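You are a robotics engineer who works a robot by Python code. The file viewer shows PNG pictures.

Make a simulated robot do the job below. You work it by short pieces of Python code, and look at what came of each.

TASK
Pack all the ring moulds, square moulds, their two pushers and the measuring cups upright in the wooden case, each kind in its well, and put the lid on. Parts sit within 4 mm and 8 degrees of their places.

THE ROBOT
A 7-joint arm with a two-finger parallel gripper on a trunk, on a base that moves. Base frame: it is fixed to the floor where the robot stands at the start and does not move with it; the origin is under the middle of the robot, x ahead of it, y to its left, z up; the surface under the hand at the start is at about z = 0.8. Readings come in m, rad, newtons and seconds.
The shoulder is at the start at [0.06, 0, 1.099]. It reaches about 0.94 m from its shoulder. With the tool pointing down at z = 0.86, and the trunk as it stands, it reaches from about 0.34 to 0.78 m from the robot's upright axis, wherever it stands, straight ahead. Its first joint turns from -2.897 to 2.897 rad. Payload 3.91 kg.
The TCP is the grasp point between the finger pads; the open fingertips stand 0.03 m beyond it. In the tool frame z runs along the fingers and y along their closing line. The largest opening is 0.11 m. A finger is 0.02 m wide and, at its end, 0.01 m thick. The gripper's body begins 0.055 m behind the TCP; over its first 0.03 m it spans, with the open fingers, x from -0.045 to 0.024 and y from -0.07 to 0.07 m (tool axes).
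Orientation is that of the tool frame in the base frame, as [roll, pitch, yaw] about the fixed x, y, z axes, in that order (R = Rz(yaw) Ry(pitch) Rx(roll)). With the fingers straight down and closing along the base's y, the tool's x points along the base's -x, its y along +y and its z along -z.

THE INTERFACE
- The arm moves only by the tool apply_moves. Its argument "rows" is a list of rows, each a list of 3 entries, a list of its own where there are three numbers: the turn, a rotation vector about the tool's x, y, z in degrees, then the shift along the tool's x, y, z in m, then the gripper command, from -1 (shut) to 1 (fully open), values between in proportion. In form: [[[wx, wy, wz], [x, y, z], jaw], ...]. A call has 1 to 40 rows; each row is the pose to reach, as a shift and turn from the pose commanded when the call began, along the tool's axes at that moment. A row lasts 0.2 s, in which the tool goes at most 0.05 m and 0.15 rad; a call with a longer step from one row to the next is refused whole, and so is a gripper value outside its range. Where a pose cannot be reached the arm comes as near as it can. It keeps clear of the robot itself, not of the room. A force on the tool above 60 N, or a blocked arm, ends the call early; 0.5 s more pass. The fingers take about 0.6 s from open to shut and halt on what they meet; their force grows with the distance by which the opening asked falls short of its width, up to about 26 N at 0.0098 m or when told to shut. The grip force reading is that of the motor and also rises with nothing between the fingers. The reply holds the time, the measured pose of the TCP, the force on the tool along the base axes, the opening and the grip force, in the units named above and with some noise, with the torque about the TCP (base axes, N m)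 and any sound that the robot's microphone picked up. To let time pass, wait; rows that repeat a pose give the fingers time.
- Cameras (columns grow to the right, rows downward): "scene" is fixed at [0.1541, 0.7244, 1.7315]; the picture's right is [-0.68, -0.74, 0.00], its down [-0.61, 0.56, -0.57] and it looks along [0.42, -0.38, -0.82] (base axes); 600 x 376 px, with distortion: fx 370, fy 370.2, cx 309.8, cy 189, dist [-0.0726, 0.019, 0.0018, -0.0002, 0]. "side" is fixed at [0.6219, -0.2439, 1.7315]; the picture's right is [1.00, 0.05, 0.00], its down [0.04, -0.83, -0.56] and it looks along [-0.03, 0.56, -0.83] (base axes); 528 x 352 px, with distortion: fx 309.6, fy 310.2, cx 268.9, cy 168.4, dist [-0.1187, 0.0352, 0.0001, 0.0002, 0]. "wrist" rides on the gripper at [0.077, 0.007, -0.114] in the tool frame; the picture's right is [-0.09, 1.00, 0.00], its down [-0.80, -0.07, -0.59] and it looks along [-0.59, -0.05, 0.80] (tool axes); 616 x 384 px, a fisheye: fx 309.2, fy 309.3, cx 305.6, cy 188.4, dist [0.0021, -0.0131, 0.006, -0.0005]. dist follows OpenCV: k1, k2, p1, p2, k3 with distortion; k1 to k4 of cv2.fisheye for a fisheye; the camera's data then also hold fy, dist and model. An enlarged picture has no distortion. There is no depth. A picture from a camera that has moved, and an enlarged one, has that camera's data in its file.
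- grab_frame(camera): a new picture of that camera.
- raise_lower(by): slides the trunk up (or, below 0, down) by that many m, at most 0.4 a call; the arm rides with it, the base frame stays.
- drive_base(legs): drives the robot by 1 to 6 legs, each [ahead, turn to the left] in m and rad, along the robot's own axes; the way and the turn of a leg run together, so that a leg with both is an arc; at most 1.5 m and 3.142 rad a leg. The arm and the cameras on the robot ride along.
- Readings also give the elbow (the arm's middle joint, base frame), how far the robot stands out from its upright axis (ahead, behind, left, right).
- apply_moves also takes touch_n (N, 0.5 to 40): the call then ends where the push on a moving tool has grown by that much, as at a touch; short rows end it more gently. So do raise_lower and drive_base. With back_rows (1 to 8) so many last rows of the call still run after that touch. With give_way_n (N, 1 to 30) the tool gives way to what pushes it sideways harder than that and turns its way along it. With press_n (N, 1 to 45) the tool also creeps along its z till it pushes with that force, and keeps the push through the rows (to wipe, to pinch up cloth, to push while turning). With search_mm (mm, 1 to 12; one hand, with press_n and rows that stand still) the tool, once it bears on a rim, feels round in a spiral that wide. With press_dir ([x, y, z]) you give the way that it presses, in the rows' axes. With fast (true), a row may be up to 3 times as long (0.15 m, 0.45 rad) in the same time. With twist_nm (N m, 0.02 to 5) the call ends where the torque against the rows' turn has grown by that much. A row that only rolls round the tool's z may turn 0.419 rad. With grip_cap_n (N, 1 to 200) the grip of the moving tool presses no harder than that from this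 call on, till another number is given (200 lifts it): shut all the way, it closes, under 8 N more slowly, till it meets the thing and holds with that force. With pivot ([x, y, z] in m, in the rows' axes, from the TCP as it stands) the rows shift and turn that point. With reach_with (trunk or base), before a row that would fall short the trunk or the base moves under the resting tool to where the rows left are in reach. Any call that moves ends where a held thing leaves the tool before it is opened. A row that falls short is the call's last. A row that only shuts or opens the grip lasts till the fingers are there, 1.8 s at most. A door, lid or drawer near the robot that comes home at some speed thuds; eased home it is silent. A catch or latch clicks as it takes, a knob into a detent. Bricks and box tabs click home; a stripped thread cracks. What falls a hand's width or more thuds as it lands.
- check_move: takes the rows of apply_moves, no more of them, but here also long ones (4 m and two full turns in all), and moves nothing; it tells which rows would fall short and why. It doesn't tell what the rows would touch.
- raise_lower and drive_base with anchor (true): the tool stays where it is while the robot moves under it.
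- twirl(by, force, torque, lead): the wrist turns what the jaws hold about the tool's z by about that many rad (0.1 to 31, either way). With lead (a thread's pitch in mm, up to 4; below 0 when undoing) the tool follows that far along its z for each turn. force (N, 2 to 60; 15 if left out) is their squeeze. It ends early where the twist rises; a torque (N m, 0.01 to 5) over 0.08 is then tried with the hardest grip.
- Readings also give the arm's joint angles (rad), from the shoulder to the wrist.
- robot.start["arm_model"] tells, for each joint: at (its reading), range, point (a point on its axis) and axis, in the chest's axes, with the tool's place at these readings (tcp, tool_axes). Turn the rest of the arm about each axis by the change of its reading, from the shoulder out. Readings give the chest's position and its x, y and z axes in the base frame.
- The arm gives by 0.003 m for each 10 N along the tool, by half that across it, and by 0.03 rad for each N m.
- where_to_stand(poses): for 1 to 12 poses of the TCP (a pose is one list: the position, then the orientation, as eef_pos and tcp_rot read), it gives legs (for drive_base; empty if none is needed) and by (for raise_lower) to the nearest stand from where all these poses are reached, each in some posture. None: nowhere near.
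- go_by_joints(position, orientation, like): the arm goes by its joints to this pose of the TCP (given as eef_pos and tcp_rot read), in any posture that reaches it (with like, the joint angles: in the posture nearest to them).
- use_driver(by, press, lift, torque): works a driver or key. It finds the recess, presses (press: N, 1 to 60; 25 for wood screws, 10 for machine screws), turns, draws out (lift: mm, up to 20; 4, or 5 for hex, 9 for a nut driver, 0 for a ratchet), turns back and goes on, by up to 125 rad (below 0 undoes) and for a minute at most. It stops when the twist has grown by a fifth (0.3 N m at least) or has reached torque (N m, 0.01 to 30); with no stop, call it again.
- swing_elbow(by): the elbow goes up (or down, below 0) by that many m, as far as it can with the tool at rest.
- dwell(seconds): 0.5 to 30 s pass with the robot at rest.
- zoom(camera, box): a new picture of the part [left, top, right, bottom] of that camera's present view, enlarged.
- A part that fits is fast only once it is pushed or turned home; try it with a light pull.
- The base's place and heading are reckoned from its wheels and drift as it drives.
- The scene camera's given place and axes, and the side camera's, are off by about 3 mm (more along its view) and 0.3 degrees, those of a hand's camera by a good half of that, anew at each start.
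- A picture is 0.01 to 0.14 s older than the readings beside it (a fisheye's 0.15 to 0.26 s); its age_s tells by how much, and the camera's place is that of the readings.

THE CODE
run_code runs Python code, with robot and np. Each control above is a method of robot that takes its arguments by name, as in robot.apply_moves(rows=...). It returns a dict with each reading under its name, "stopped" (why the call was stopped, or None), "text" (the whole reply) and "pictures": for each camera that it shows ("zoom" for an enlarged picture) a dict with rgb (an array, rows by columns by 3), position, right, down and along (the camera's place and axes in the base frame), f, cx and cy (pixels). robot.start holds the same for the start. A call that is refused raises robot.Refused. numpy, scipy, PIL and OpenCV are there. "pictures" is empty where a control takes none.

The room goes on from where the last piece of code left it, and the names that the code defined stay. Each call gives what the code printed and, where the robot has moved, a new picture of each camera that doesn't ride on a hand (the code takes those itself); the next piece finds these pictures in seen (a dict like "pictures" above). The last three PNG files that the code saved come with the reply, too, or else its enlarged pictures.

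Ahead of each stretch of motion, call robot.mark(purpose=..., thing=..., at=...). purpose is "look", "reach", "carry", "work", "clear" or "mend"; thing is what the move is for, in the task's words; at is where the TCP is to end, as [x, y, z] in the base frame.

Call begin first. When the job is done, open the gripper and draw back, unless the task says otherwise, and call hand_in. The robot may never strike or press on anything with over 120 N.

Request:
begin()

```text
The code runs in /workdir/runs/start0.
clock: 0.0
eef_pos: [0.4693, -0.0999, 1.1319]
tcp_rot: [-3.141, 0.0, 3.141]
ft_force: [1.1, 0.1, -0.2]
wrist_torque: [0.0, -0.03, -0.02]
grip_width: 0.1099
grasp_force: 0.1
joint angles: [-0.159, 0.166, -0.44, 1.909, 0.08, 1.084, -0.314]
elbow: [0.1547, -0.0009, 1.4682]
trunk travel left (down, up): [-0.544, 0.066]
robot x, y, heading: [0.0, 0.0017, 0.001]
stands out: [0.521, 0.25, 0.267, 0.258]
chest position: [-0.0009, -0.0003, 1.099]
chest axes: [[1.0, 0.0, 0.0], [0.0, 1.0, -0.0001], [0.0, 0.0001, 1.0]]
at 0 s; pictures: scene, side
```

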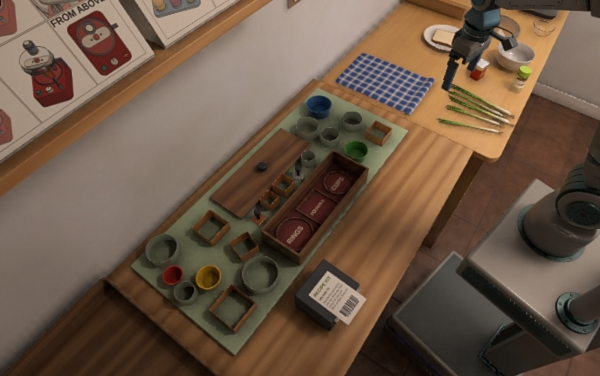

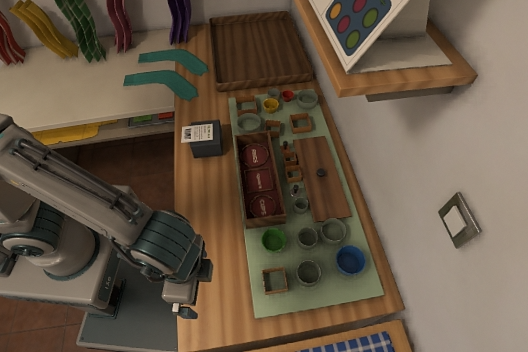

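```python
import json
from PIL import Image
print(robot.start.keys())
for k,v in robot.start.items():
    if k!='pictures': print(k, v)
for k,v in robot.start['pictures'].items():
    print(k,{a:b for a,b in v.items() if a!='rgb'})
z=robot.zoom(camera='scene',box=[120,80,420,370])
print({a:b for a,b in z['pictures']['zoom'].items() if a!='rgb'}, z['pictures']['zoom']['rgb'].shape)
z2=robot.zoom(camera='side',box=[170,80,400,325])
```

```text
dict_keys(['stopped', 'text', 'clock', 'eef_pos', 'tcp_rot', 'ft_force', 'wrist_torque', 'grip_width', 'grasp_force', 'joint angles', 'elbow', 'trunk travel left (down, up)', 'robot x, y, heading', 'stands out', 'chest position', 'chest axes', 'pictures', 'arm_model'])
stopped None
text clock: 0.0
eef_pos: [0.4693, -0.0999, 1.1319]
tcp_rot: [-3.141, 0.0, 3.141]
ft_force: [1.1, 0.1, -0.2]
wrist_torque: [0.0, -0.03, -0.02]
grip_width: 0.1099
grasp_force: 0.1
joint angles: [-0.159, 0.166, -0.44, 1.909, 0.08, 1.084, -0.314]
elbow: [0.1547, -0.0009, 1.4682]
trunk travel left (down, up): [-0.544, 0.066]
robot x, y, heading: [0.0, 0.0017, 0.001]
stands out: [0.521, 0.25, 0.267, 0.258]
chest position: [-0.0009, -0.0003, 1.099]
chest axes: [[1.0, 0.0, 0.0], [0.0, 1.0, -0.0001], [0.0, 0.0001, 1.0]]
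clock 0.0
eef_pos [0.4693, -0.0999, 1.1319]
tcp_rot [-3.141, 0.0, 3.141]
ft_force [1.1, 0.1, -0.2]
wrist_torque [0.0, -0.03, -0.02]
grip_width 0.1099
grasp_force 0.1
joint angles [-0.159, 0.166, -0.44, 1.909, 0.08, 1.084, -0.314]
elbow [0.1547, -0.0009, 1.4682]
trunk travel left (down, up) [-0.544, 0.066]
robot x, y, heading [0.0, 0.0017, 0.001]
stands out [0.521, 0.25, 0.267, 0.258]
chest position [-0.0009, -0.0003, 1.099]
chest axes [[1.0, 0.0, 0.0], [0.0, 1.0, -0.0001], [0.0, 0.0001, 1.0]]
arm_model {'at': [-0.15813, 0.16528, -0.44, 1.90991, 0.07959, 1.08333, -0.31398], 'range': [[-2.86234, 2.86234], [-1.46608, 2.05949], [-2.56563, 2.56563], [0.03491, 2.56563], [-2.86234, 2.86234], [-2.00713, 2.00713], [-3.00197, 3.00197]], 'point': [[0.06, -0.0001, -0.1599], [0.06, -0.0001, 0.0001], [0.0785, 0.0029, 0.1125], [0.1576, -0.0008, 0.3693], [0.2694, -0.034, 0.3501], [0.4694, -0.0989, 0.2386], [0.4694, -0.0989, 0.1686]], 'axis': [[0.0, 0.0001, -1.0], [-0.1575, 0.9875, 0.0], [0.1625, 0.0259, 0.9864], [0.2725, 0.9596, -0.0701], [0.8403, -0.2728, -0.4685], [0.3088, 0.9511, 0.0001], [0.0, 0.0001, -1.0]], 'slides': [False, False, False, False, False, False, False], 'tcp': [0.4694, -0.0989, 0.0336], 'tool_axes': [[-1.0, 0.0, 0.0], [0.0, 1.0, 0.0001], [0.0, 0.0001, -1.0]]}
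scene {'position': array([0.1541, 0.7244, 1.7315]), 'right': array([-0.6779, -0.7351,  0.    ]), 'down': array([-0.6058,  0.5587, -0.5665]), 'along': array([ 0.4164, -0.384 , -0.8241]), 'f': 370.0, 'cx': 309.8, 'cy': 189.0, 'fy': 370.2, 'dist': array([-0.0726,  0.019 ,  0.0018, -0.0002,  0.    ]), 'model': 'radial', 'age_s': 0.024}
wrist {'position': array([ 0.3925, -0.0916,  1.2459]), 'right': array([ 8.620e-02,  9.963e-01, -8.000e-04]), 'down': array([ 0.8011, -0.0688,  0.5945]), 'along': array([ 0.5922, -0.0519, -0.804 ]), 'f': 309.2, 'cx': 305.6, 'cy': 188.4, 'fy': 309.3, 'dist': array([ 0.0021, -0.0131,  0.006 , -0.0005]), 'model': 'fisheye', 'age_s': 0.234}
side {'position': array([ 0.6219, -0.2439,  1.7315]), 'right': array([0.9989, 0.0464, 0.    ]), 'down': array([ 0.0383, -0.8257, -0.5628]), 'along': array([-0.0261,  0.5622, -0.8266]), 'f': 309.6, 'cx': 268.9, 'cy': 168.4, 'fy': 310.2, 'dist': array([-1.187e-01,  3.520e-02,  1.000e-04,  2.000e-04,  0.000e+00]), 'model': 'radial', 'age_s': 0.022}
{'position': array([0.1541, 0.7244, 1.7315]), 'right': array([-0.6779, -0.7351,  0.    ]), 'down': array([-0.6058,  0.5587, -0.5665]), 'along': array([ 0.4164, -0.384 , -0.8241]), 'f': 466.9, 'cx': 352.5, 'cy': 141.3, 'age_s': 0.024} (377, 600, 3)
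at 0 s; pictures: 002_zoom.png, 003_zoom.png
```

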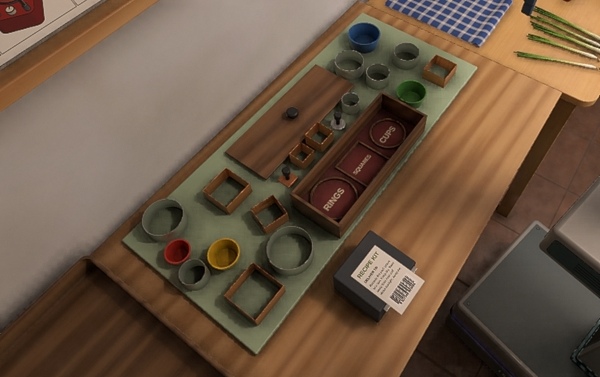

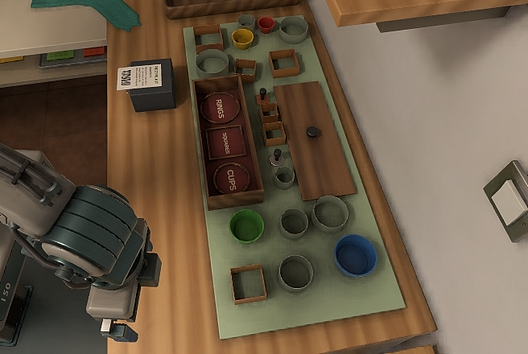

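```python
import cv2, pickle
def big(im,s=2): return Image.fromarray(im).resize((int(im.shape[1]*s),int(im.shape[0]*s)),Image.LANCZOS)
Z={}
def zoom(cam,box,name,s=2):
    p=robot.zoom(camera=cam,box=box)['pictures']['zoom']; Z[name]=p
    big(p['rgb'],s).save(name+'.png'); return p
zoom('scene',[130,205,290,330],'s1')
zoom('scene',[220,140,380,265],'s2')
zoom('scene',[275,85,405,185],'s3')
```

```text
at 0 s; pictures: s1.png, s2.png, s3.png
```

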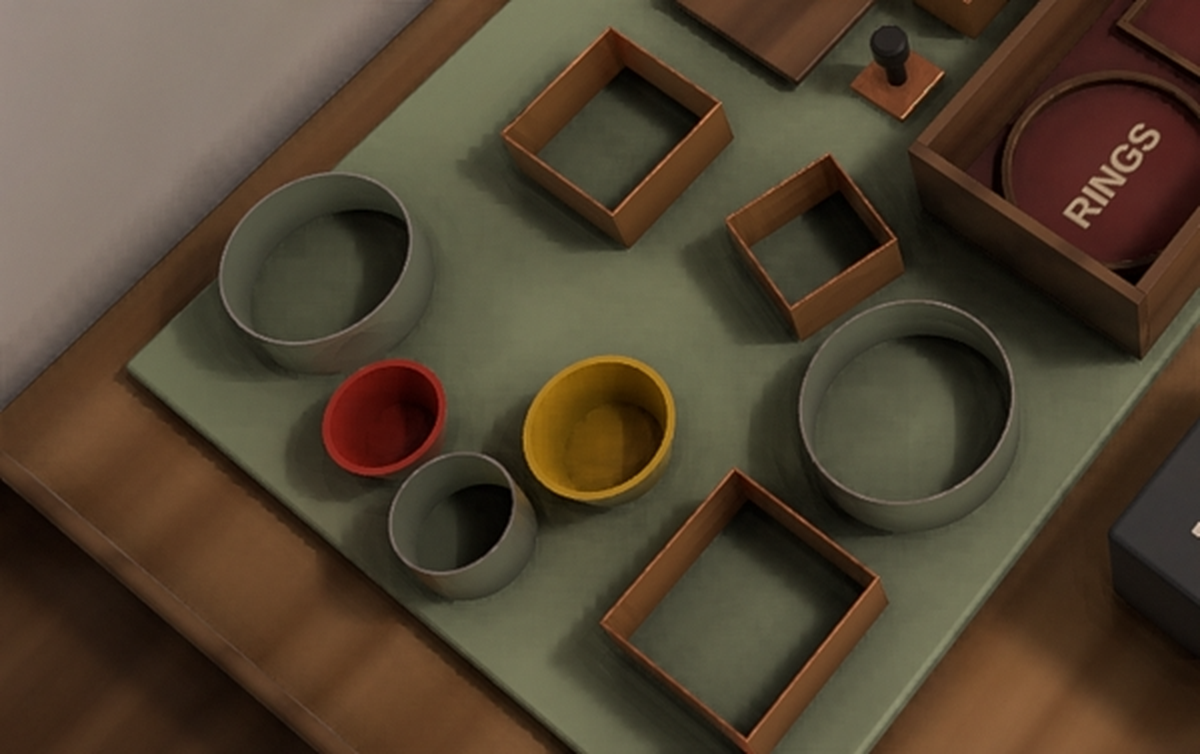

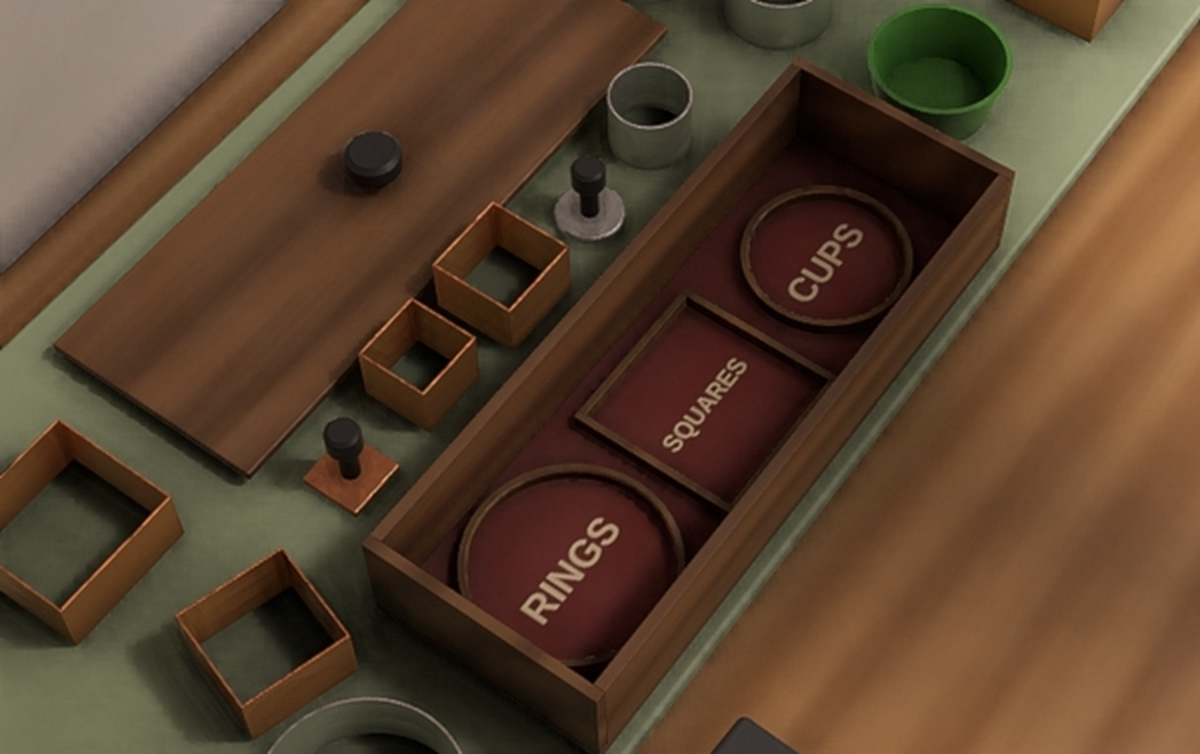

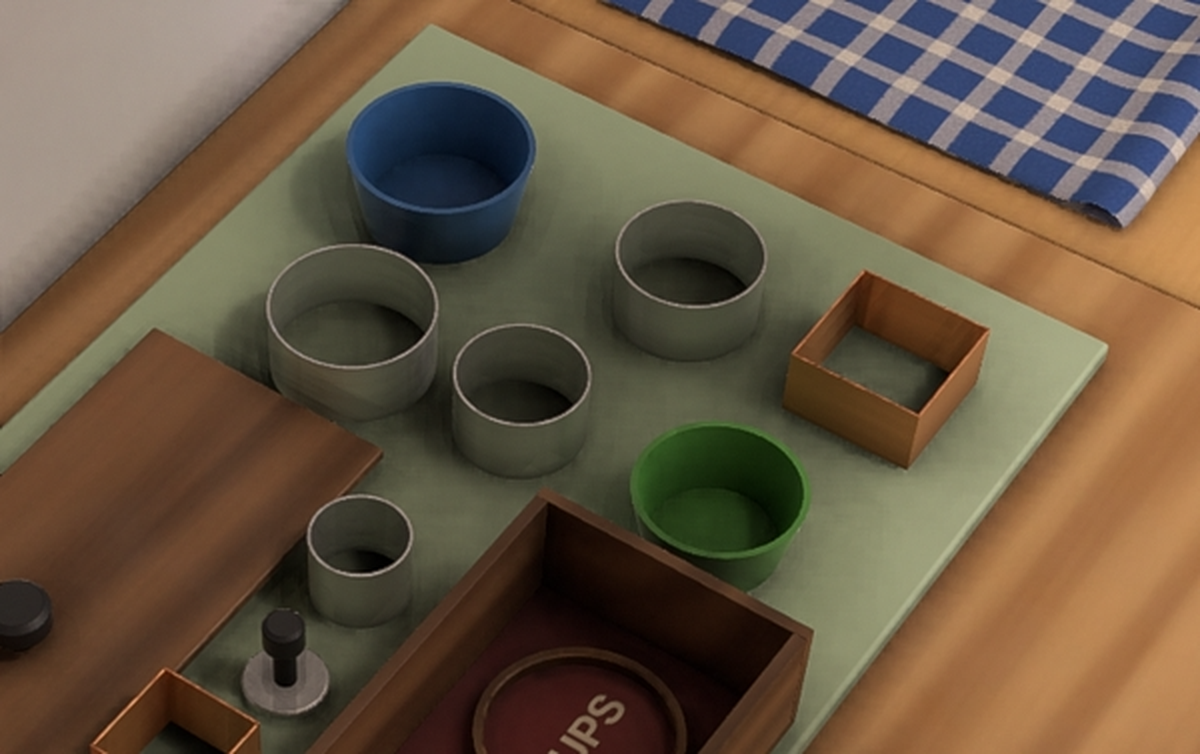

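```python
zoom('side',[222,80,332,150],'d1')
zoom('side',[222,125,362,230],'d2')
zoom('side',[240,205,390,320],'d3')
```

```text
at 0 s; pictures: d1.png, d2.png, d3.png
```

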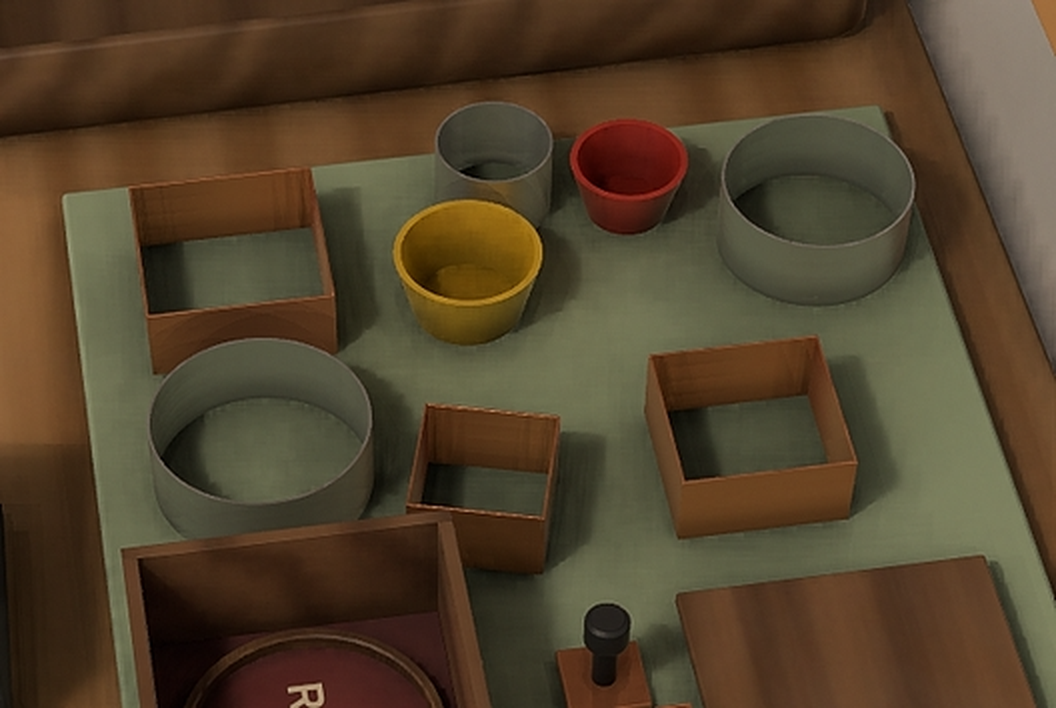

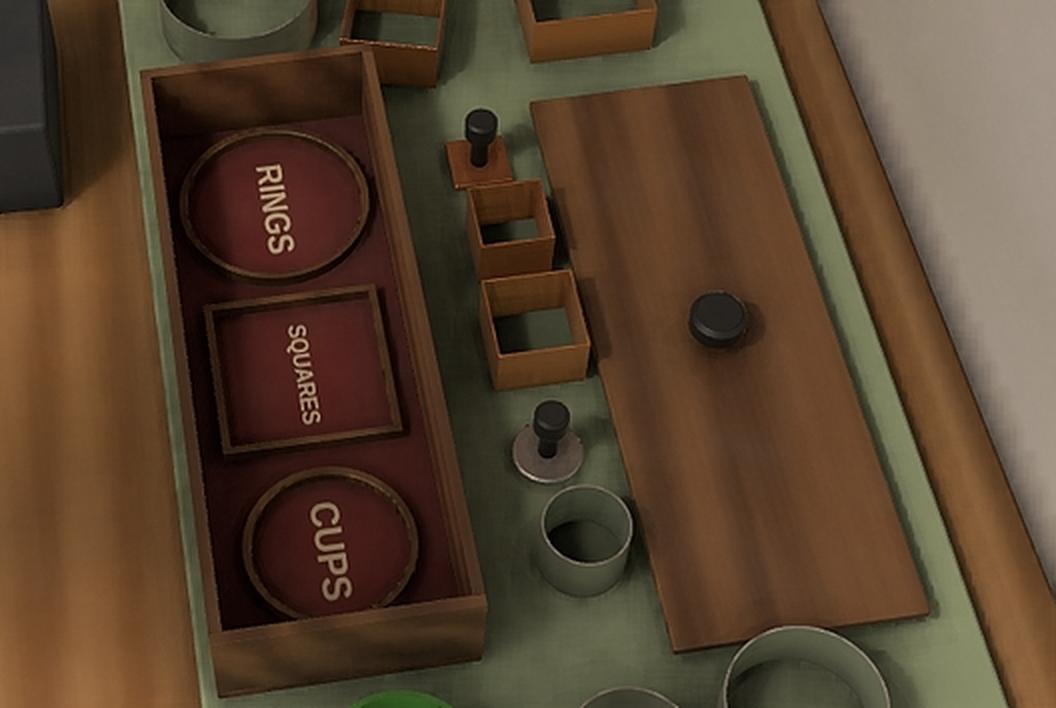

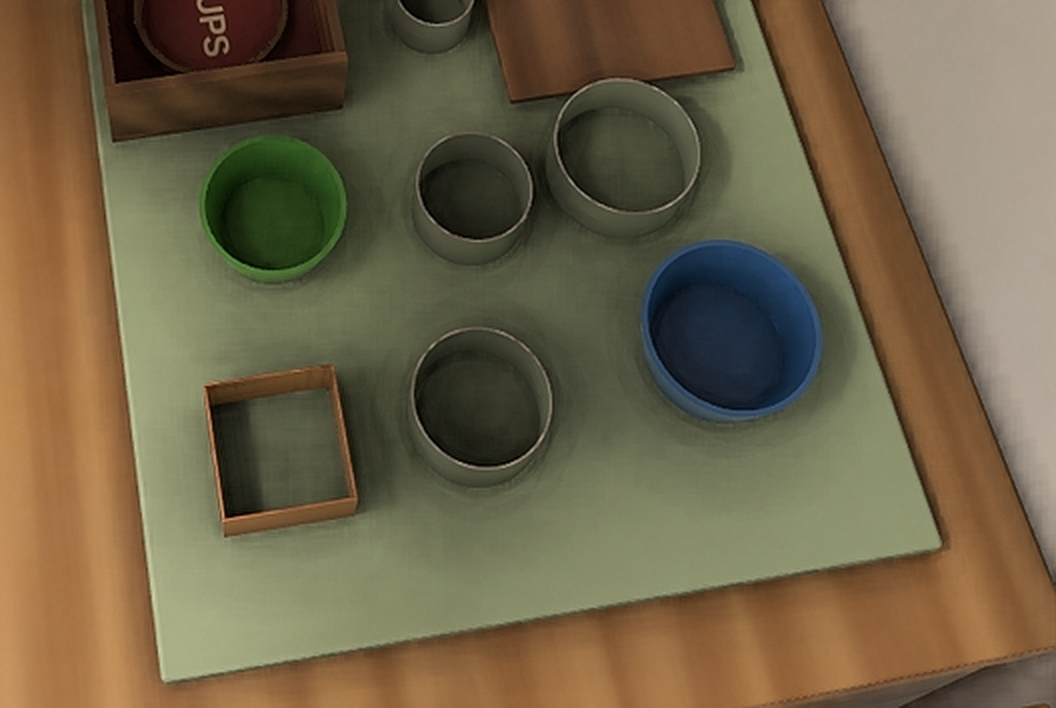

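```python
zoom('scene',[285,250,385,335],'lab')
zoom('scene',[0,0,270,170],'post')
w=robot.grab_frame(camera='wrist')['pictures']['wrist']; big(w['rgb']).save('w0.png')
```

```text
at 0 s; pictures: lab.png, post.png, w0.png
```

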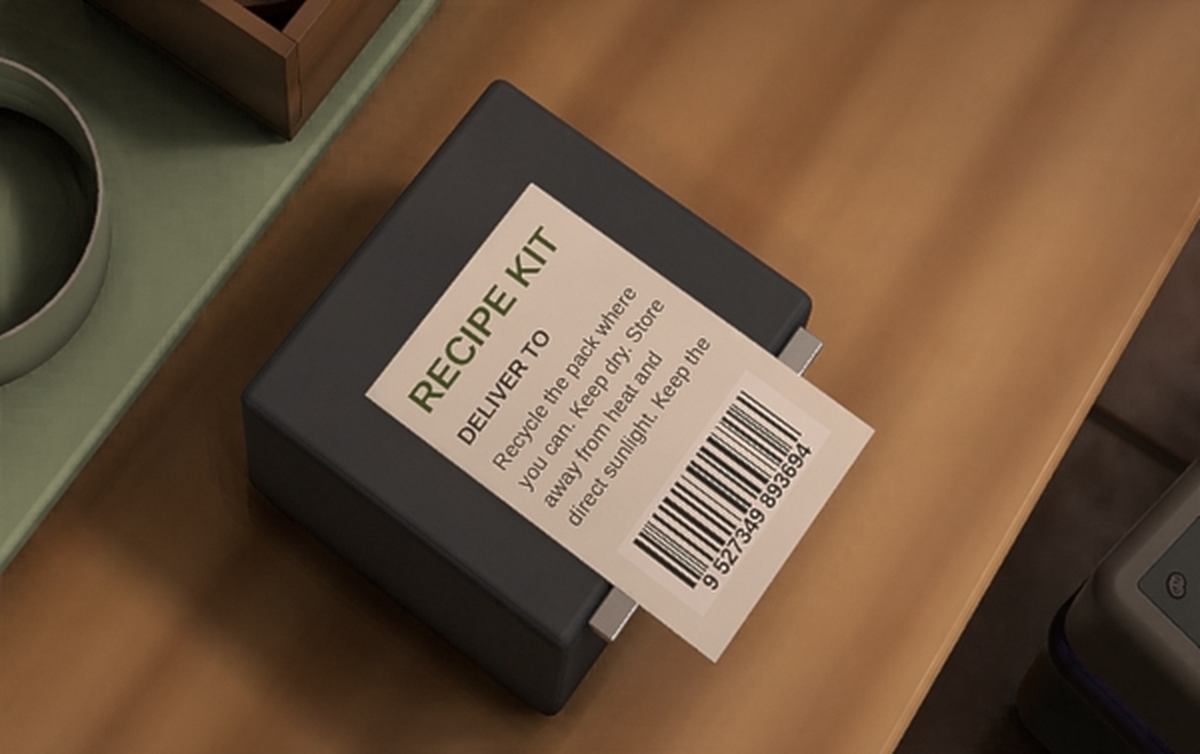

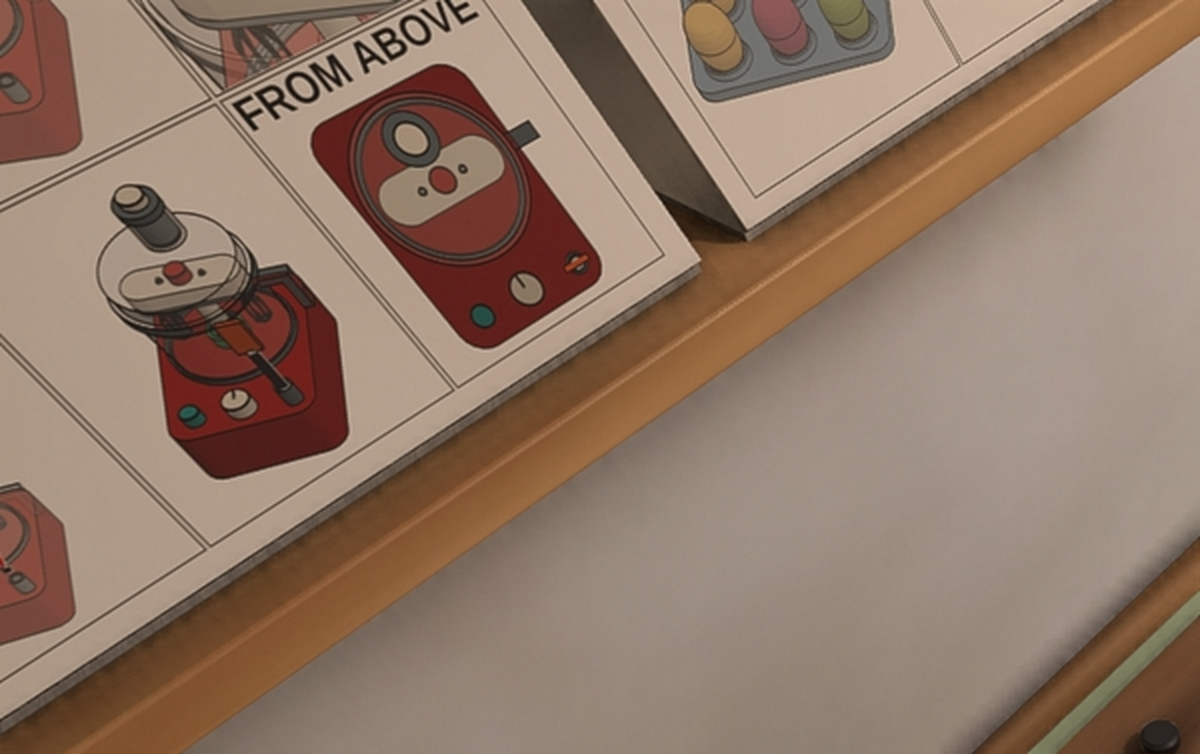

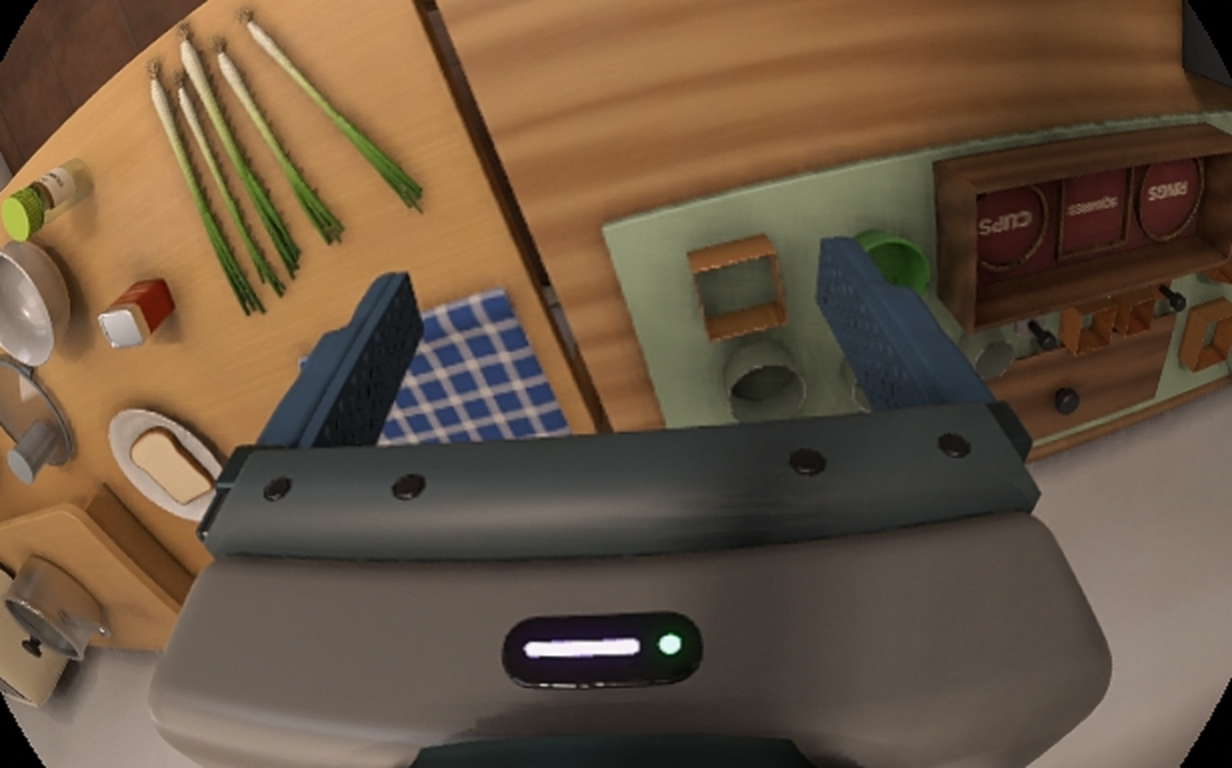

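```python
from scipy.optimize import least_squares
from scipy.spatial.transform import Rotation as Rot
np.set_printoptions(precision=4,suppress=True,linewidth=160)
def camR(p): 
    M=np.array([p['right'],p['down'],p['along']],float)
    U,_,Vt=np.linalg.svd(M); return U@Vt
def proj(p,X):
    X=np.atleast_2d(X); c=(X-p['position'])@camR(p).T
    x=c[:,0]/c[:,2]; y=c[:,1]/c[:,2]
    m=p.get('model')
    if m=='fisheye':
        r=np.hypot(c[:,0],c[:,1]); th=np.arctan2(r,c[:,2]); k=p['dist']
        td=th*(1+k[0]*th**2+k[1]*th**4+k[2]*th**6+k[3]*th**8)
        x=td*c[:,0]/np.maximum(r,1e-12); y=td*c[:,1]/np.maximum(r,1e-12)
    elif m=='radial':
        k1,k2,p1,p2,k3=p['dist']; r2=x*x+y*y; s=1+k1*r2+k2*r2**2+k3*r2**3
        x,y=x*s+2*p1*x*y+p2*(r2+2*x*x), y*s+p1*(r2+2*y*y)+2*p2*x*y
    return np.stack([p['f']*x+p['cx'],p.get('fy',p['f'])*y+p['cy']],1)
def ray(p,uv):
    x=(uv[0]-p['cx'])/p['f']; y=(uv[1]-p['cy'])/p.get('fy',p['f'])
    m=p.get('model')
    if m=='fisheye':
        td=np.hypot(x,y); k=p['dist']; th=td
        for _ in range(20): th=td/(1+k[0]*th**2+k[1]*th**4+k[2]*th**6+k[3]*th**8)
        d=np.array([np.sin(th)*x/td,np.sin(th)*y/td,np.cos(th)])
    elif m=='radial':
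        q=cv2.undistortPoints(np.array([[[x,y]]],float),np.eye(3),np.array(p['dist'],float))[0,0]; d=np.array([q[0],q[1],1])
    else: d=np.array([x,y,1.])
    d=camR(p).T@d; return np.array(p['position'],float),d/np.linalg.norm(d)
def onz(p,uv,z):
    o,d=ray(p,uv); return o+d*(z-o[2])/d[2]
def tri(*obs):
    A=np.zeros((3,3));b=np.zeros(3);rs=[]
    for p,uv in obs:
        o,d=ray(p,uv); M=np.eye(3)-np.outer(d,d); A+=M;b+=M@o;rs.append((o,M))
    X=np.linalg.solve(A,b); return X,[round(1000*np.linalg.norm(M@(X-o)),2) for o,M in rs]
def h(uv,s=2): return ((uv[0]+.5)/s-.5,(uv[1]+.5)/s-.5)
pairs={'case1':('s2',(363,543),'d2',(373,43)),'case2':('s2',(797,58),'d2',(487,598)),'case3':('s2',(1015,175),'d2',(208,634)),'case4':('s2',(600,700),'d2',(140,72)),
'matFL':('s1',(127,366),'d1',(879,106)),'matFR':('s3',(432,24),'d3',(942,546)),'matNR':('s3',(1108,346),'d3',(162,681)),
'lid1':('s2',(54,346),'d2',(747,75)),'lid2':('s2',(248,474),'d2',(530,102)),'lid3':('s3',(382,454),'d2',(672,650)),'lid4':('s3',(155,328),'d2',(930,611)),
'knob':('s2',(373,153),'d2',(718,314)),'sqp':('s2',(342,432),'d2',(481,120)),'rp':('s2',(588,168),'d2',(552,414)),
'S1a':('s1',(736,469),'d1',(333,294)),'S1b':('s1',(601,623),'d1',(310,168)),'S1c':('s1',(879,576),'d1',(147,315)),
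'S2a':('s1',(611,29),'d1',(857,461)),'S2b':('s1',(502,132),'d1',(818,337)),'S2c':('s1',(613,214),'d1',(649,354)),'S2d':('s1',(722,104),'d1',(682,481)),
'S2bot':('s1',(734,137),'d1',(678,537)),
'S3a':('s3',(865,270),'d3',(357,498)),'S3b':('s3',(990,329),'d3',(223,519)),'S3c':('s3',(918,415),'d3',(204,385)),'S3d':('s3',(791,353),'d3',(333,365)),
'wellS1':('s2',(685,293),'d2',(403,430)),'wellS2':('s2',(574,416),'d2',(376,285)),
'R1':('s1',(907,401),'d1',(261,421)),'R2':('s1',(316,257),'d1',(818,180)),'R6':('s1',(451,513),'d1',(494,141)),
'red':('s1',(384,417),'d1',(629,158)),'yel':('s1',(600,428),'d1',(468,252)),
'blue':('s3',(441,147),'d3',(732,327)),'green':('s3',(720,490),'d3',(274,204)),
'R3':('s3',(352,306),'d3',(626,145)),'R4':('s3',(691,253),'d3',(482,398)),'R5':('s3',(522,374),'d3',(474,186)),'R7':('s3',(360,535),'d2',(587,524)),
}
T={}
for k,(a,ua,b,ub) in pairs.items():
    X,e=tri((Z[a],h(ua)),(Z[b],h(ub))); T[k]=X; print(k,X,e)
```

```text
case1 [0.5853 0.5081 0.8678] [np.float64(3.18), np.float64(3.18)]
case2 [0.653  0.1732 0.8704] [np.float64(3.11), np.float64(3.11)]
case3 [0.5266 0.1488 0.8717] [np.float64(3.29), np.float64(3.29)]
case4 [0.459  0.4814 0.8682] [np.float64(3.16), np.float64(3.16)]
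matFL [0.7697 0.8208 0.8031] [np.float64(2.68), np.float64(2.68)]
matFR [ 0.9459 -0.0431  0.8059] [np.float64(3.09), np.float64(3.09)]
matNR [ 0.5747 -0.1189  0.8051] [np.float64(2.48), np.float64(2.48)]
lid1 [0.8006 0.5387 0.816 ] [np.float64(3.04), np.float64(3.04)]
lid2 [0.6756 0.5122 0.8173] [np.float64(2.51), np.float64(2.51)]
lid3 [0.7449 0.1764 0.8166] [np.float64(2.27), np.float64(2.27)]
lid4 [0.87   0.2017 0.8182] [np.float64(2.69), np.float64(2.69)]
knob [0.7724 0.3567 0.8387] [np.float64(2.45), np.float64(2.45)]
sqp [0.647  0.4736 0.8472] [np.float64(2.38), np.float64(2.38)]
rp [0.6853 0.2869 0.8476] [np.float64(2.52), np.float64(2.52)]
S1a [0.528  0.6498 0.8408] [np.float64(3.03), np.float64(3.03)]
S1b [0.5128 0.7279 0.8395] [np.float64(2.7), np.float64(2.7)]
S1c [0.4508 0.6334 0.8416] [np.float64(2.88), np.float64(2.88)]
S2a [0.7468 0.5657 0.8402] [np.float64(3.15), np.float64(3.15)]
S2b [0.7332 0.6344 0.8407] [np.float64(2.51), np.float64(2.51)]
S2c [0.6624 0.6205 0.8416] [np.float64(2.6), np.float64(2.6)]
S2d [0.676  0.5508 0.8414] [np.float64(2.9), np.float64(2.9)]
S2bot [0.6767 0.5505 0.8075] [np.float64(2.69), np.float64(2.69)]
S3a [ 0.6622 -0.0421  0.8417] [np.float64(2.84), np.float64(2.84)]
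S3b [ 0.5998 -0.0545  0.8427] [np.float64(2.71), np.float64(2.71)]
S3c [0.5877 0.0071 0.8424] [np.float64(2.26), np.float64(2.26)]
S3d [0.6501 0.0198 0.8416] [np.float64(2.44), np.float64(2.44)]
wellS1 [0.6106 0.2902 0.8199] [np.float64(3.15), np.float64(3.15)]
wellS2 [0.5932 0.3788 0.8211] [np.float64(2.66), np.float64(2.66)]
R1 [0.5033 0.5777 0.8392] [np.float64(2.98), np.float64(2.98)]
R2 [0.7357 0.7302 0.8398] [np.float64(2.41), np.float64(2.41)]
R6 [0.5931 0.7482 0.8401] [np.float64(2.47), np.float64(2.47)]
red [0.6529 0.7472 0.8334] [np.float64(2.72), np.float64(2.72)]
yel [0.584  0.6816 0.8368] [np.float64(2.94), np.float64(2.94)]
blue [0.846  0.046  0.8461] [np.float64(2.6), np.float64(2.6)]
green [0.6176 0.1005 0.8417] [np.float64(2.99), np.float64(2.99)]
R3 [0.802  0.1419 0.8414] [np.float64(2.25), np.float64(2.25)]
R4 [0.7225 0.0072 0.8415] [np.float64(2.5), np.float64(2.5)]
R5 [0.7214 0.1153 0.8417] [np.float64(2.45), np.float64(2.45)]
R7 [0.7024 0.2289 0.8419] [np.float64(2.61), np.float64(2.61)]
at 0 s; pictures: none, as the robot has not moved
```

```python
zoom('scene',[330,120,600,376],'rb')
zoom('side',[0,90,260,352],'rb2')
zoom('side',[264,0,528,176],'sh')
P0=robot.start['pictures']
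for uv in [(470,153),(420,250),(346,374)]: print('edge scene',onz(P0['scene'],uv,0.80))
for uv in [(174,100),(175,200),(178,340)]: print('edge side',onz(P0['side'],uv,0.80))
```

```text
edge scene [ 0.3707 -0.2003  0.8   ]
edge scene [0.2682 0.2049 0.8   ]
edge scene [0.1889 0.5789 0.8   ]
edge side [0.1614 0.731  0.8   ]
edge side [0.2756 0.2434 0.8   ]
edge side [ 0.3705 -0.1874  0.8   ]
at 0 s; pictures: rb.png, rb2.png, sh.png
```

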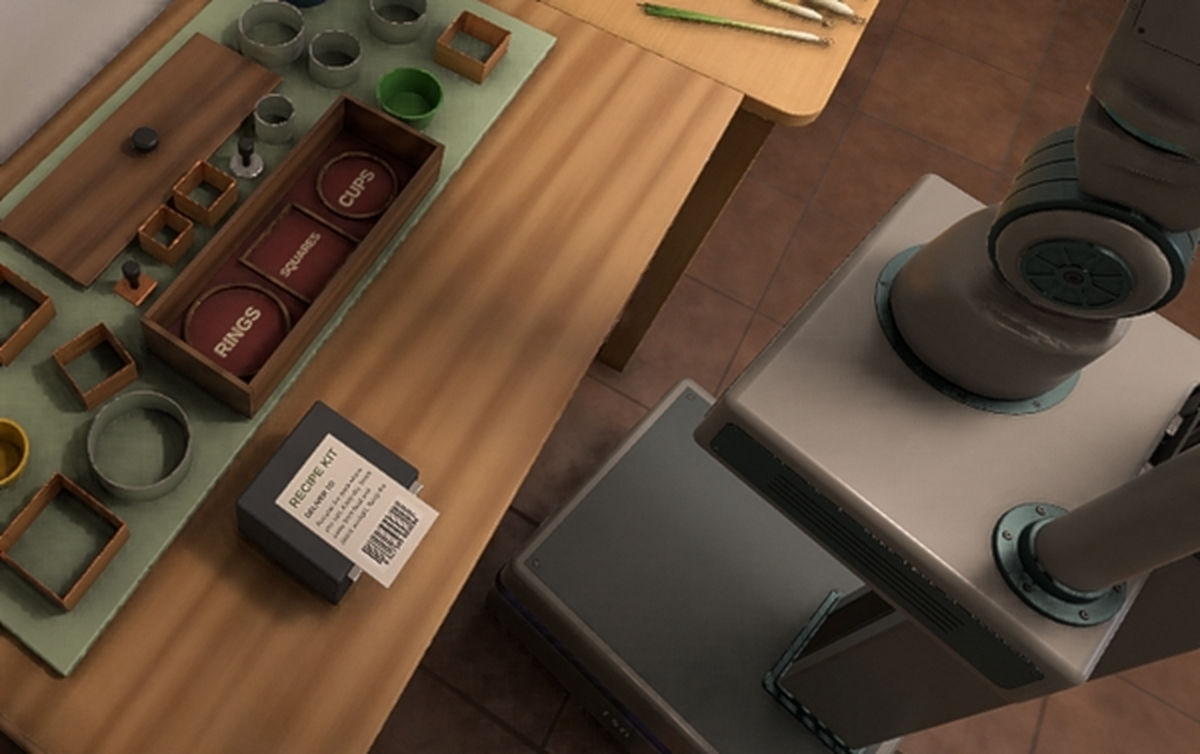

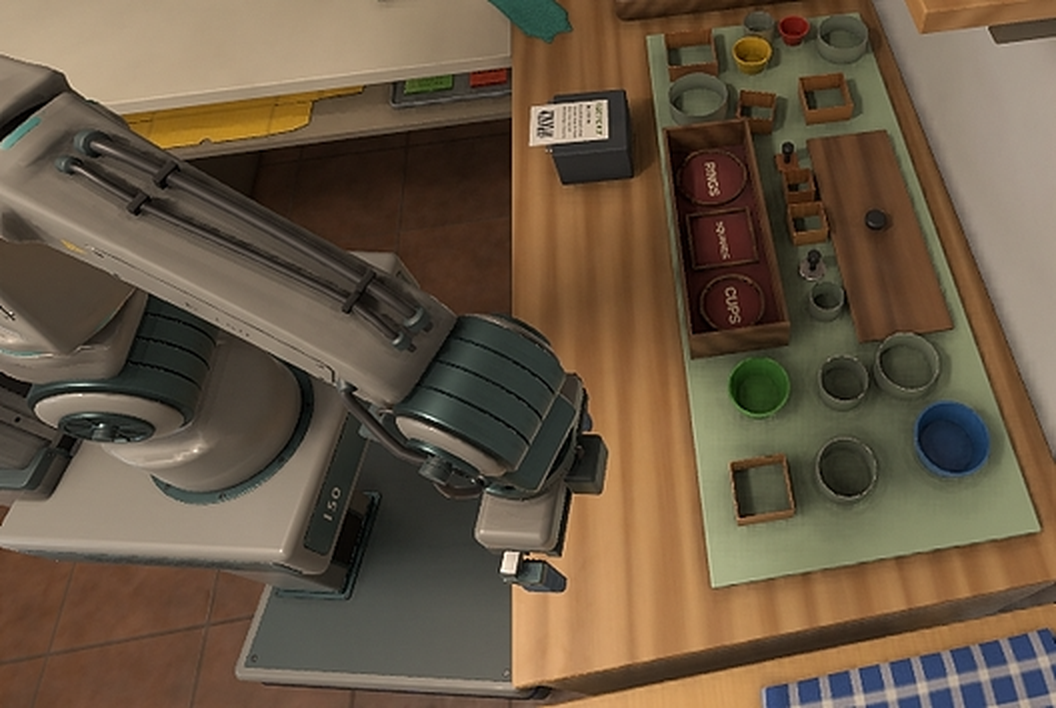

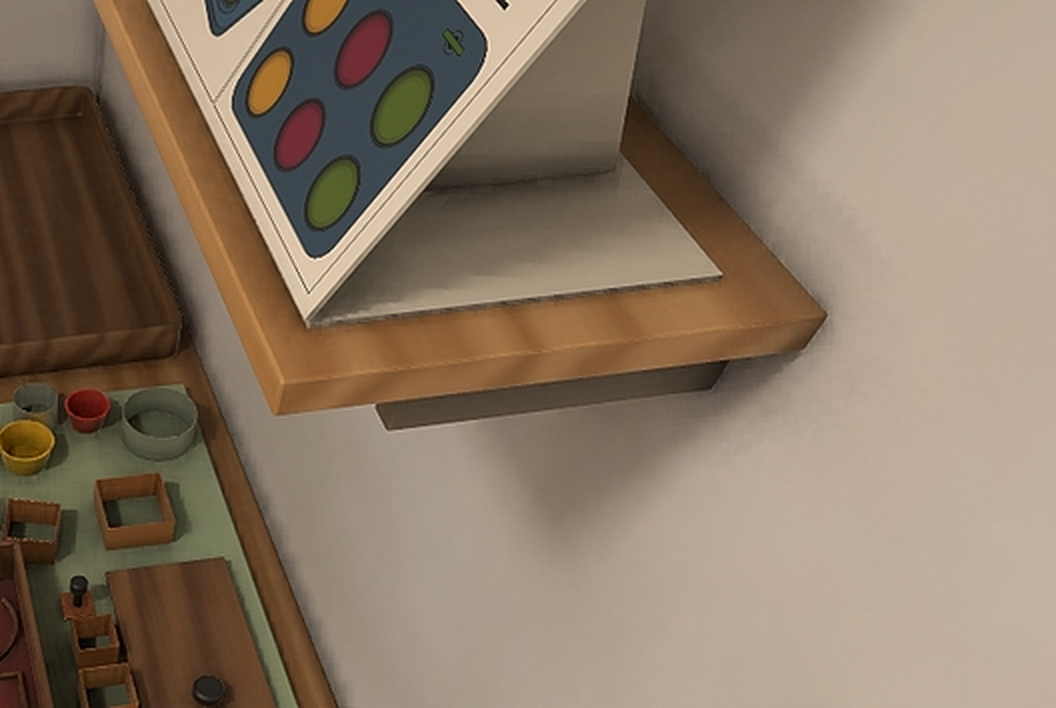

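```python
a=np.radians(13.1); U=np.array([np.cos(a),np.sin(a),0]); V=np.array([-np.sin(a),np.cos(a),0])
def uv_(X): return np.array([X@U,X@V,X[2]])
for nm,uv in [('sh',(190,335)),('sh',(338,705)),('s1',(0,410)),('s1',(430,0))]:
    print('wall',uv_(onz(Z[nm],h(uv),0.80)))
def onplane(p,uv,n,c):
    o,d=ray(p,uv); return o+d*(c-o@n)/(d@n)
for W in (0.95,0.97):
    X=onplane(Z['sh'],h((826,314)),U,W); print('shelf back top',uv_(X), 'bottom',uv_(onplane(Z['sh'],h((800,349)),U,W)))
    print('front',uv_(onz(Z['sh'],h((281,383)),X[2])), 'bracket', uv_(onplane(Z['sh'],h((388,430)),V,uv_(X)[1]+0.06)))
    print('scene front edge',uv_(onz(P0['scene'],(0,180),X[2])),uv_(onz(P0['scene'],(250,0),X[2])))
# robot body
print('chest FR',tri((Z['rb'],h((930,176))),(Z['rb2'],h((288,545)))))
print('base FL',tri((Z['rb'],h((512,565))),(Z['rb2'],h((395,253)))))
for uv in [(930,176),(722,400),(1085,675)]: print('chest',onz(Z['rb'],h(uv),0.93))
for uv in [(688,381),(512,565),(835,592),(765,682)]: print('base',onz(Z['rb'],h(uv),0.25))
print('leg',uv_(onz(Z['rb'],h((620,370)),0.0)))
for uv in [(125,160),(512,95)]: print('left table',uv_(onz(Z['rb2'],h(uv),0.8)), uv_(onz(Z['rb2'],h(uv),0.0)))
print('left table top edge',uv_(onz(Z['rb2'],h((110,113)),0.8)),uv_(onz(Z['rb2'],h((510,55)),0.8)))
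print('printer', [uv_(onz(Z['lab'],h(uv),0.87)) for uv in [(498,80),(812,298),(560,645),(243,402)]])
print('printer',tri((Z['lab'],h((498,80))),(Z['rb2'],h((630,140)))))
for k,X in T.items(): print(k,uv_(X))
```

```text
wall [0.9717 0.7179 0.8   ]
wall [0.9677 0.1548 0.8   ]
wall [0.9652 0.6705 0.8   ]
wall [0.9635 0.4073 0.8   ]
shelf back top [ 0.95   -0.0583  1.4297] bottom [ 0.95   -0.0578  1.4113]
front [ 0.7145 -0.0577  1.4297] bracket [0.8091 0.0017 1.3333]
scene front edge [0.7081 0.6728 1.4297] [0.7128 0.2525 1.4297]
shelf back top [ 0.97   -0.0422  1.4146] bottom [ 0.97   -0.0418  1.3952]
front [ 0.7228 -0.0416  1.4146] bracket [0.82   0.0178 1.3165]
scene front edge [0.7278 0.6729 1.4146] [0.7327 0.2316 1.4146]
chest FR (array([ 0.1642, -0.1185,  0.9356]), [np.float64(3.84), np.float64(3.84)])
base FL (array([0.1435, 0.3454, 0.7683]), [np.float64(74.64), np.float64(74.64)])
chest [ 0.1611 -0.1277  0.93  ]
chest [0.1646 0.215  0.93  ]
chest [-0.1317  0.2048  0.93  ]
base [ 0.2274 -0.2055  0.25  ]
base [0.2311 0.2107 0.25  ]
base [-0.0944 -0.0885  0.25  ]
base [-0.0924  0.0822  0.25  ]
leg [ 0.2622 -0.3583  0.    ]
left table [-0.2664  0.5125  0.8   ] [-0.968   1.2777  0.    ]
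left table [0.3248 0.5417 0.8   ] [0.131  1.3319 0.    ]
left table top edge [-0.3166  0.6198  0.8   ] [0.3223 0.6364 0.8   ]
printer [array([0.4988, 0.3376, 0.87  ]), array([0.3921, 0.343 , 0.87  ]), array([0.3998, 0.4605, 0.87  ]), array([0.505 , 0.4549, 0.87  ])]
printer (array([0.4134, 0.4473, 0.8784]), [np.float64(7.0), np.float64(7.0)])
case1 [0.6852 0.3622 0.8678]
case2 [0.6752 0.0207 0.8704]
case3 [0.5467 0.0256 0.8717]
case4 [0.5562 0.3648 0.8682]
matFL [0.9358 0.625  0.8031]
matFR [ 0.9115 -0.2564  0.8059]
matNR [ 0.5328 -0.246   0.8051]
lid1 [0.9019 0.3433 0.816 ]
lid2 [0.7741 0.3458 0.8173]
lid3 [0.7656 0.003  0.8166]
lid4 [ 0.893  -0.0007  0.8182]
knob [0.8332 0.1723 0.8387]
sqp [0.7375 0.3146 0.8472]
rp [0.7325 0.1241 0.8476]
S1a [0.6616 0.5132 0.8408]
S1b [0.6644 0.5927 0.8395]
S1c [0.5826 0.5147 0.8416]
S2a [0.8556 0.3817 0.8402]
S2b [0.8579 0.4517 0.8407]
S2c [0.7858 0.4542 0.8416]
S2d [0.7833 0.3833 0.8414]
S2bot [0.7839 0.3828 0.8075]
S3a [ 0.6354 -0.1911  0.8417]
S3b [ 0.5718 -0.189   0.8427]
S3c [ 0.574  -0.1263  0.8424]
S3d [ 0.6376 -0.1281  0.8416]
wellS1 [0.6605 0.1443 0.8199]
wellS2 [0.6637 0.2345 0.8211]
R1 [0.6212 0.4486 0.8392]
R2 [0.882  0.5444 0.8398]
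R6 [0.7472 0.5943 0.8401]
red [0.8052 0.5797 0.8334]
yel [0.7233 0.5315 0.8368]
blue [ 0.8344 -0.147   0.8461]
green [ 0.6243 -0.0421  0.8417]
R3 [ 0.8133 -0.0436  0.8414]
R4 [ 0.7054 -0.1568  0.8415]
R5 [ 0.7287 -0.0512  0.8417]
R7 [0.736  0.0638 0.8419]
at 0 s; pictures: none, as the robot has not moved
```

```python
zoom('scene',[440,220,560,330],'c1')
zoom('side',[90,240,200,340],'c2')
zoom('side',[165,105,245,170],'c3')
```

```text
at 0 s; pictures: c1.png, c2.png, c3.png
```

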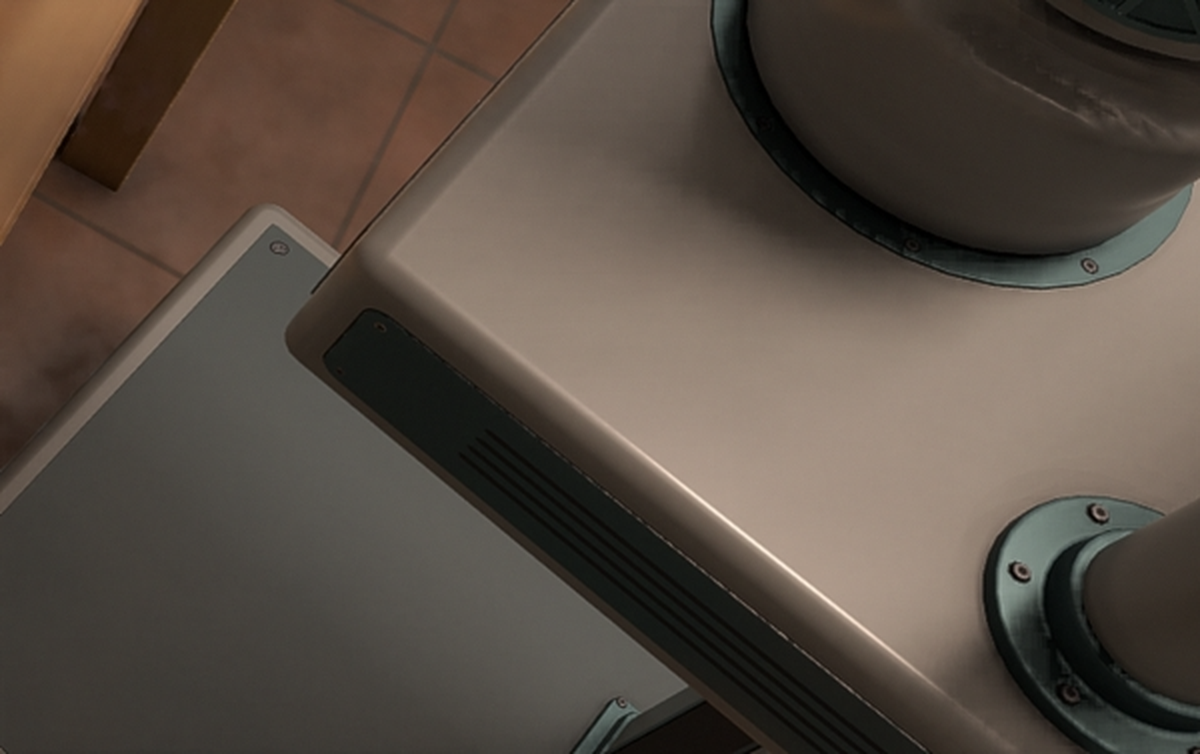

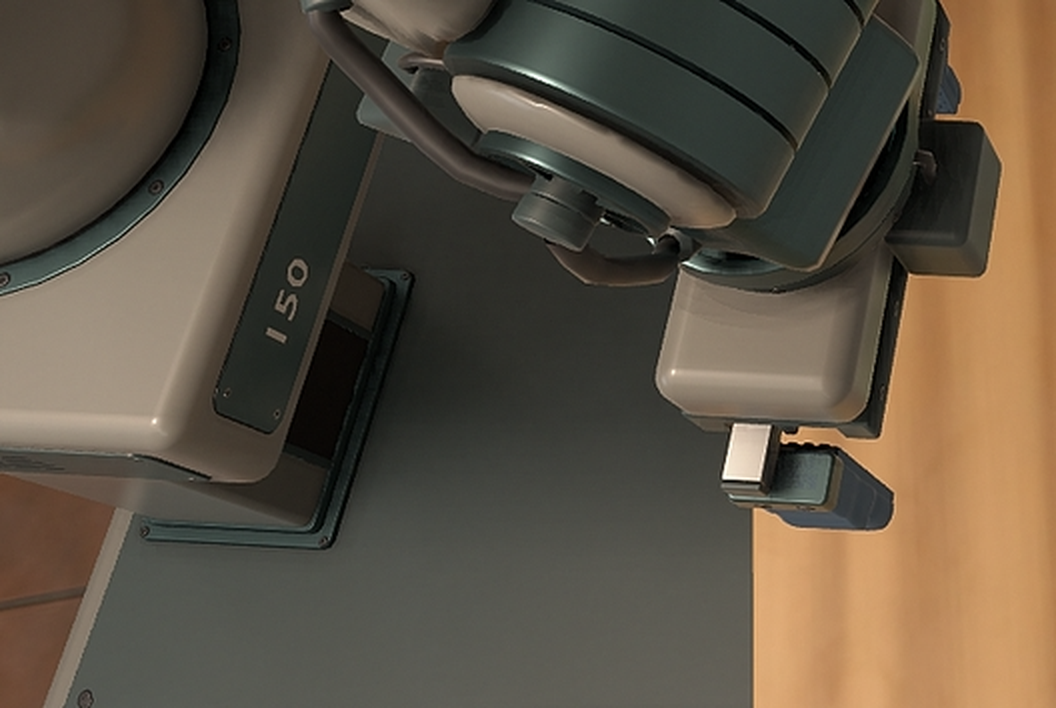

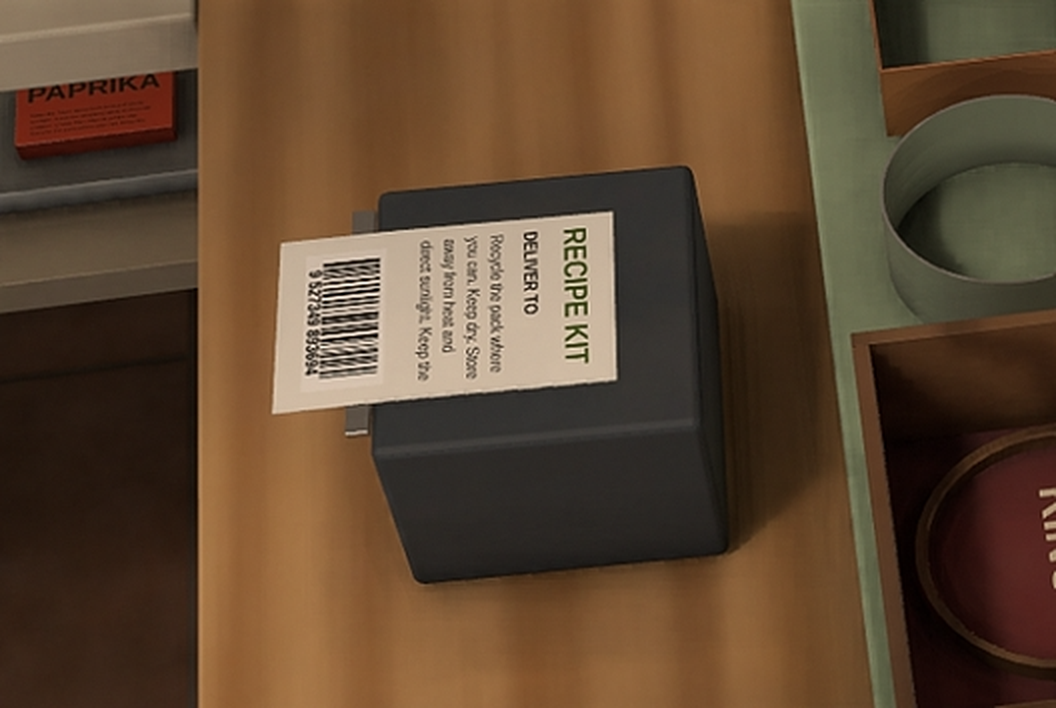

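```python
for a_,b_ in [((874,431),(272,413)),((716,662),(281,243)),((531,183),(617,380))]:
    X,e=tri((Z['lab'],h(a_)),(Z['c3'],h(b_))); print('label',uv_(X),e)
top=onz(Z['c1'],h((378,262)),0.935); print(top)
print(onplane(Z['c1'],h((290,352)),np.array([0,1.,0]),top[1]+0.004))
top=onz(Z['c2'],h((157,432)),0.935); print(top)
print(onplane(Z['c2'],h((272,480)),np.array([1.,0,0]),top[0]+0.004))
def fromuv(u,v,z=0): return U*u+V*v+np.array([0,0,z])
poses=[list(T[k][:2])+[0.855,np.pi,0,np.pi+0.2] for k in ['R2','blue','R1','R3','red','R6','R4','green','knob']]
r=robot.where_to_stand(poses=poses); print(r['text'])
```

```text
label [0.3626 0.3662 0.8694] [np.float64(2.73), np.float64(2.73)]
label [0.3671 0.4419 0.8695] [np.float64(2.97), np.float64(2.97)]
label [0.4769 0.3589 0.8699] [np.float64(2.7), np.float64(2.7)]
[0.157  0.2136 0.935 ]
[0.1592 0.2176 0.854 ]
[ 0.1655 -0.1264  0.935 ]
[ 0.1695 -0.1292  0.8473]
legs: None
by: None
at 0 s; pictures: scene, side
```

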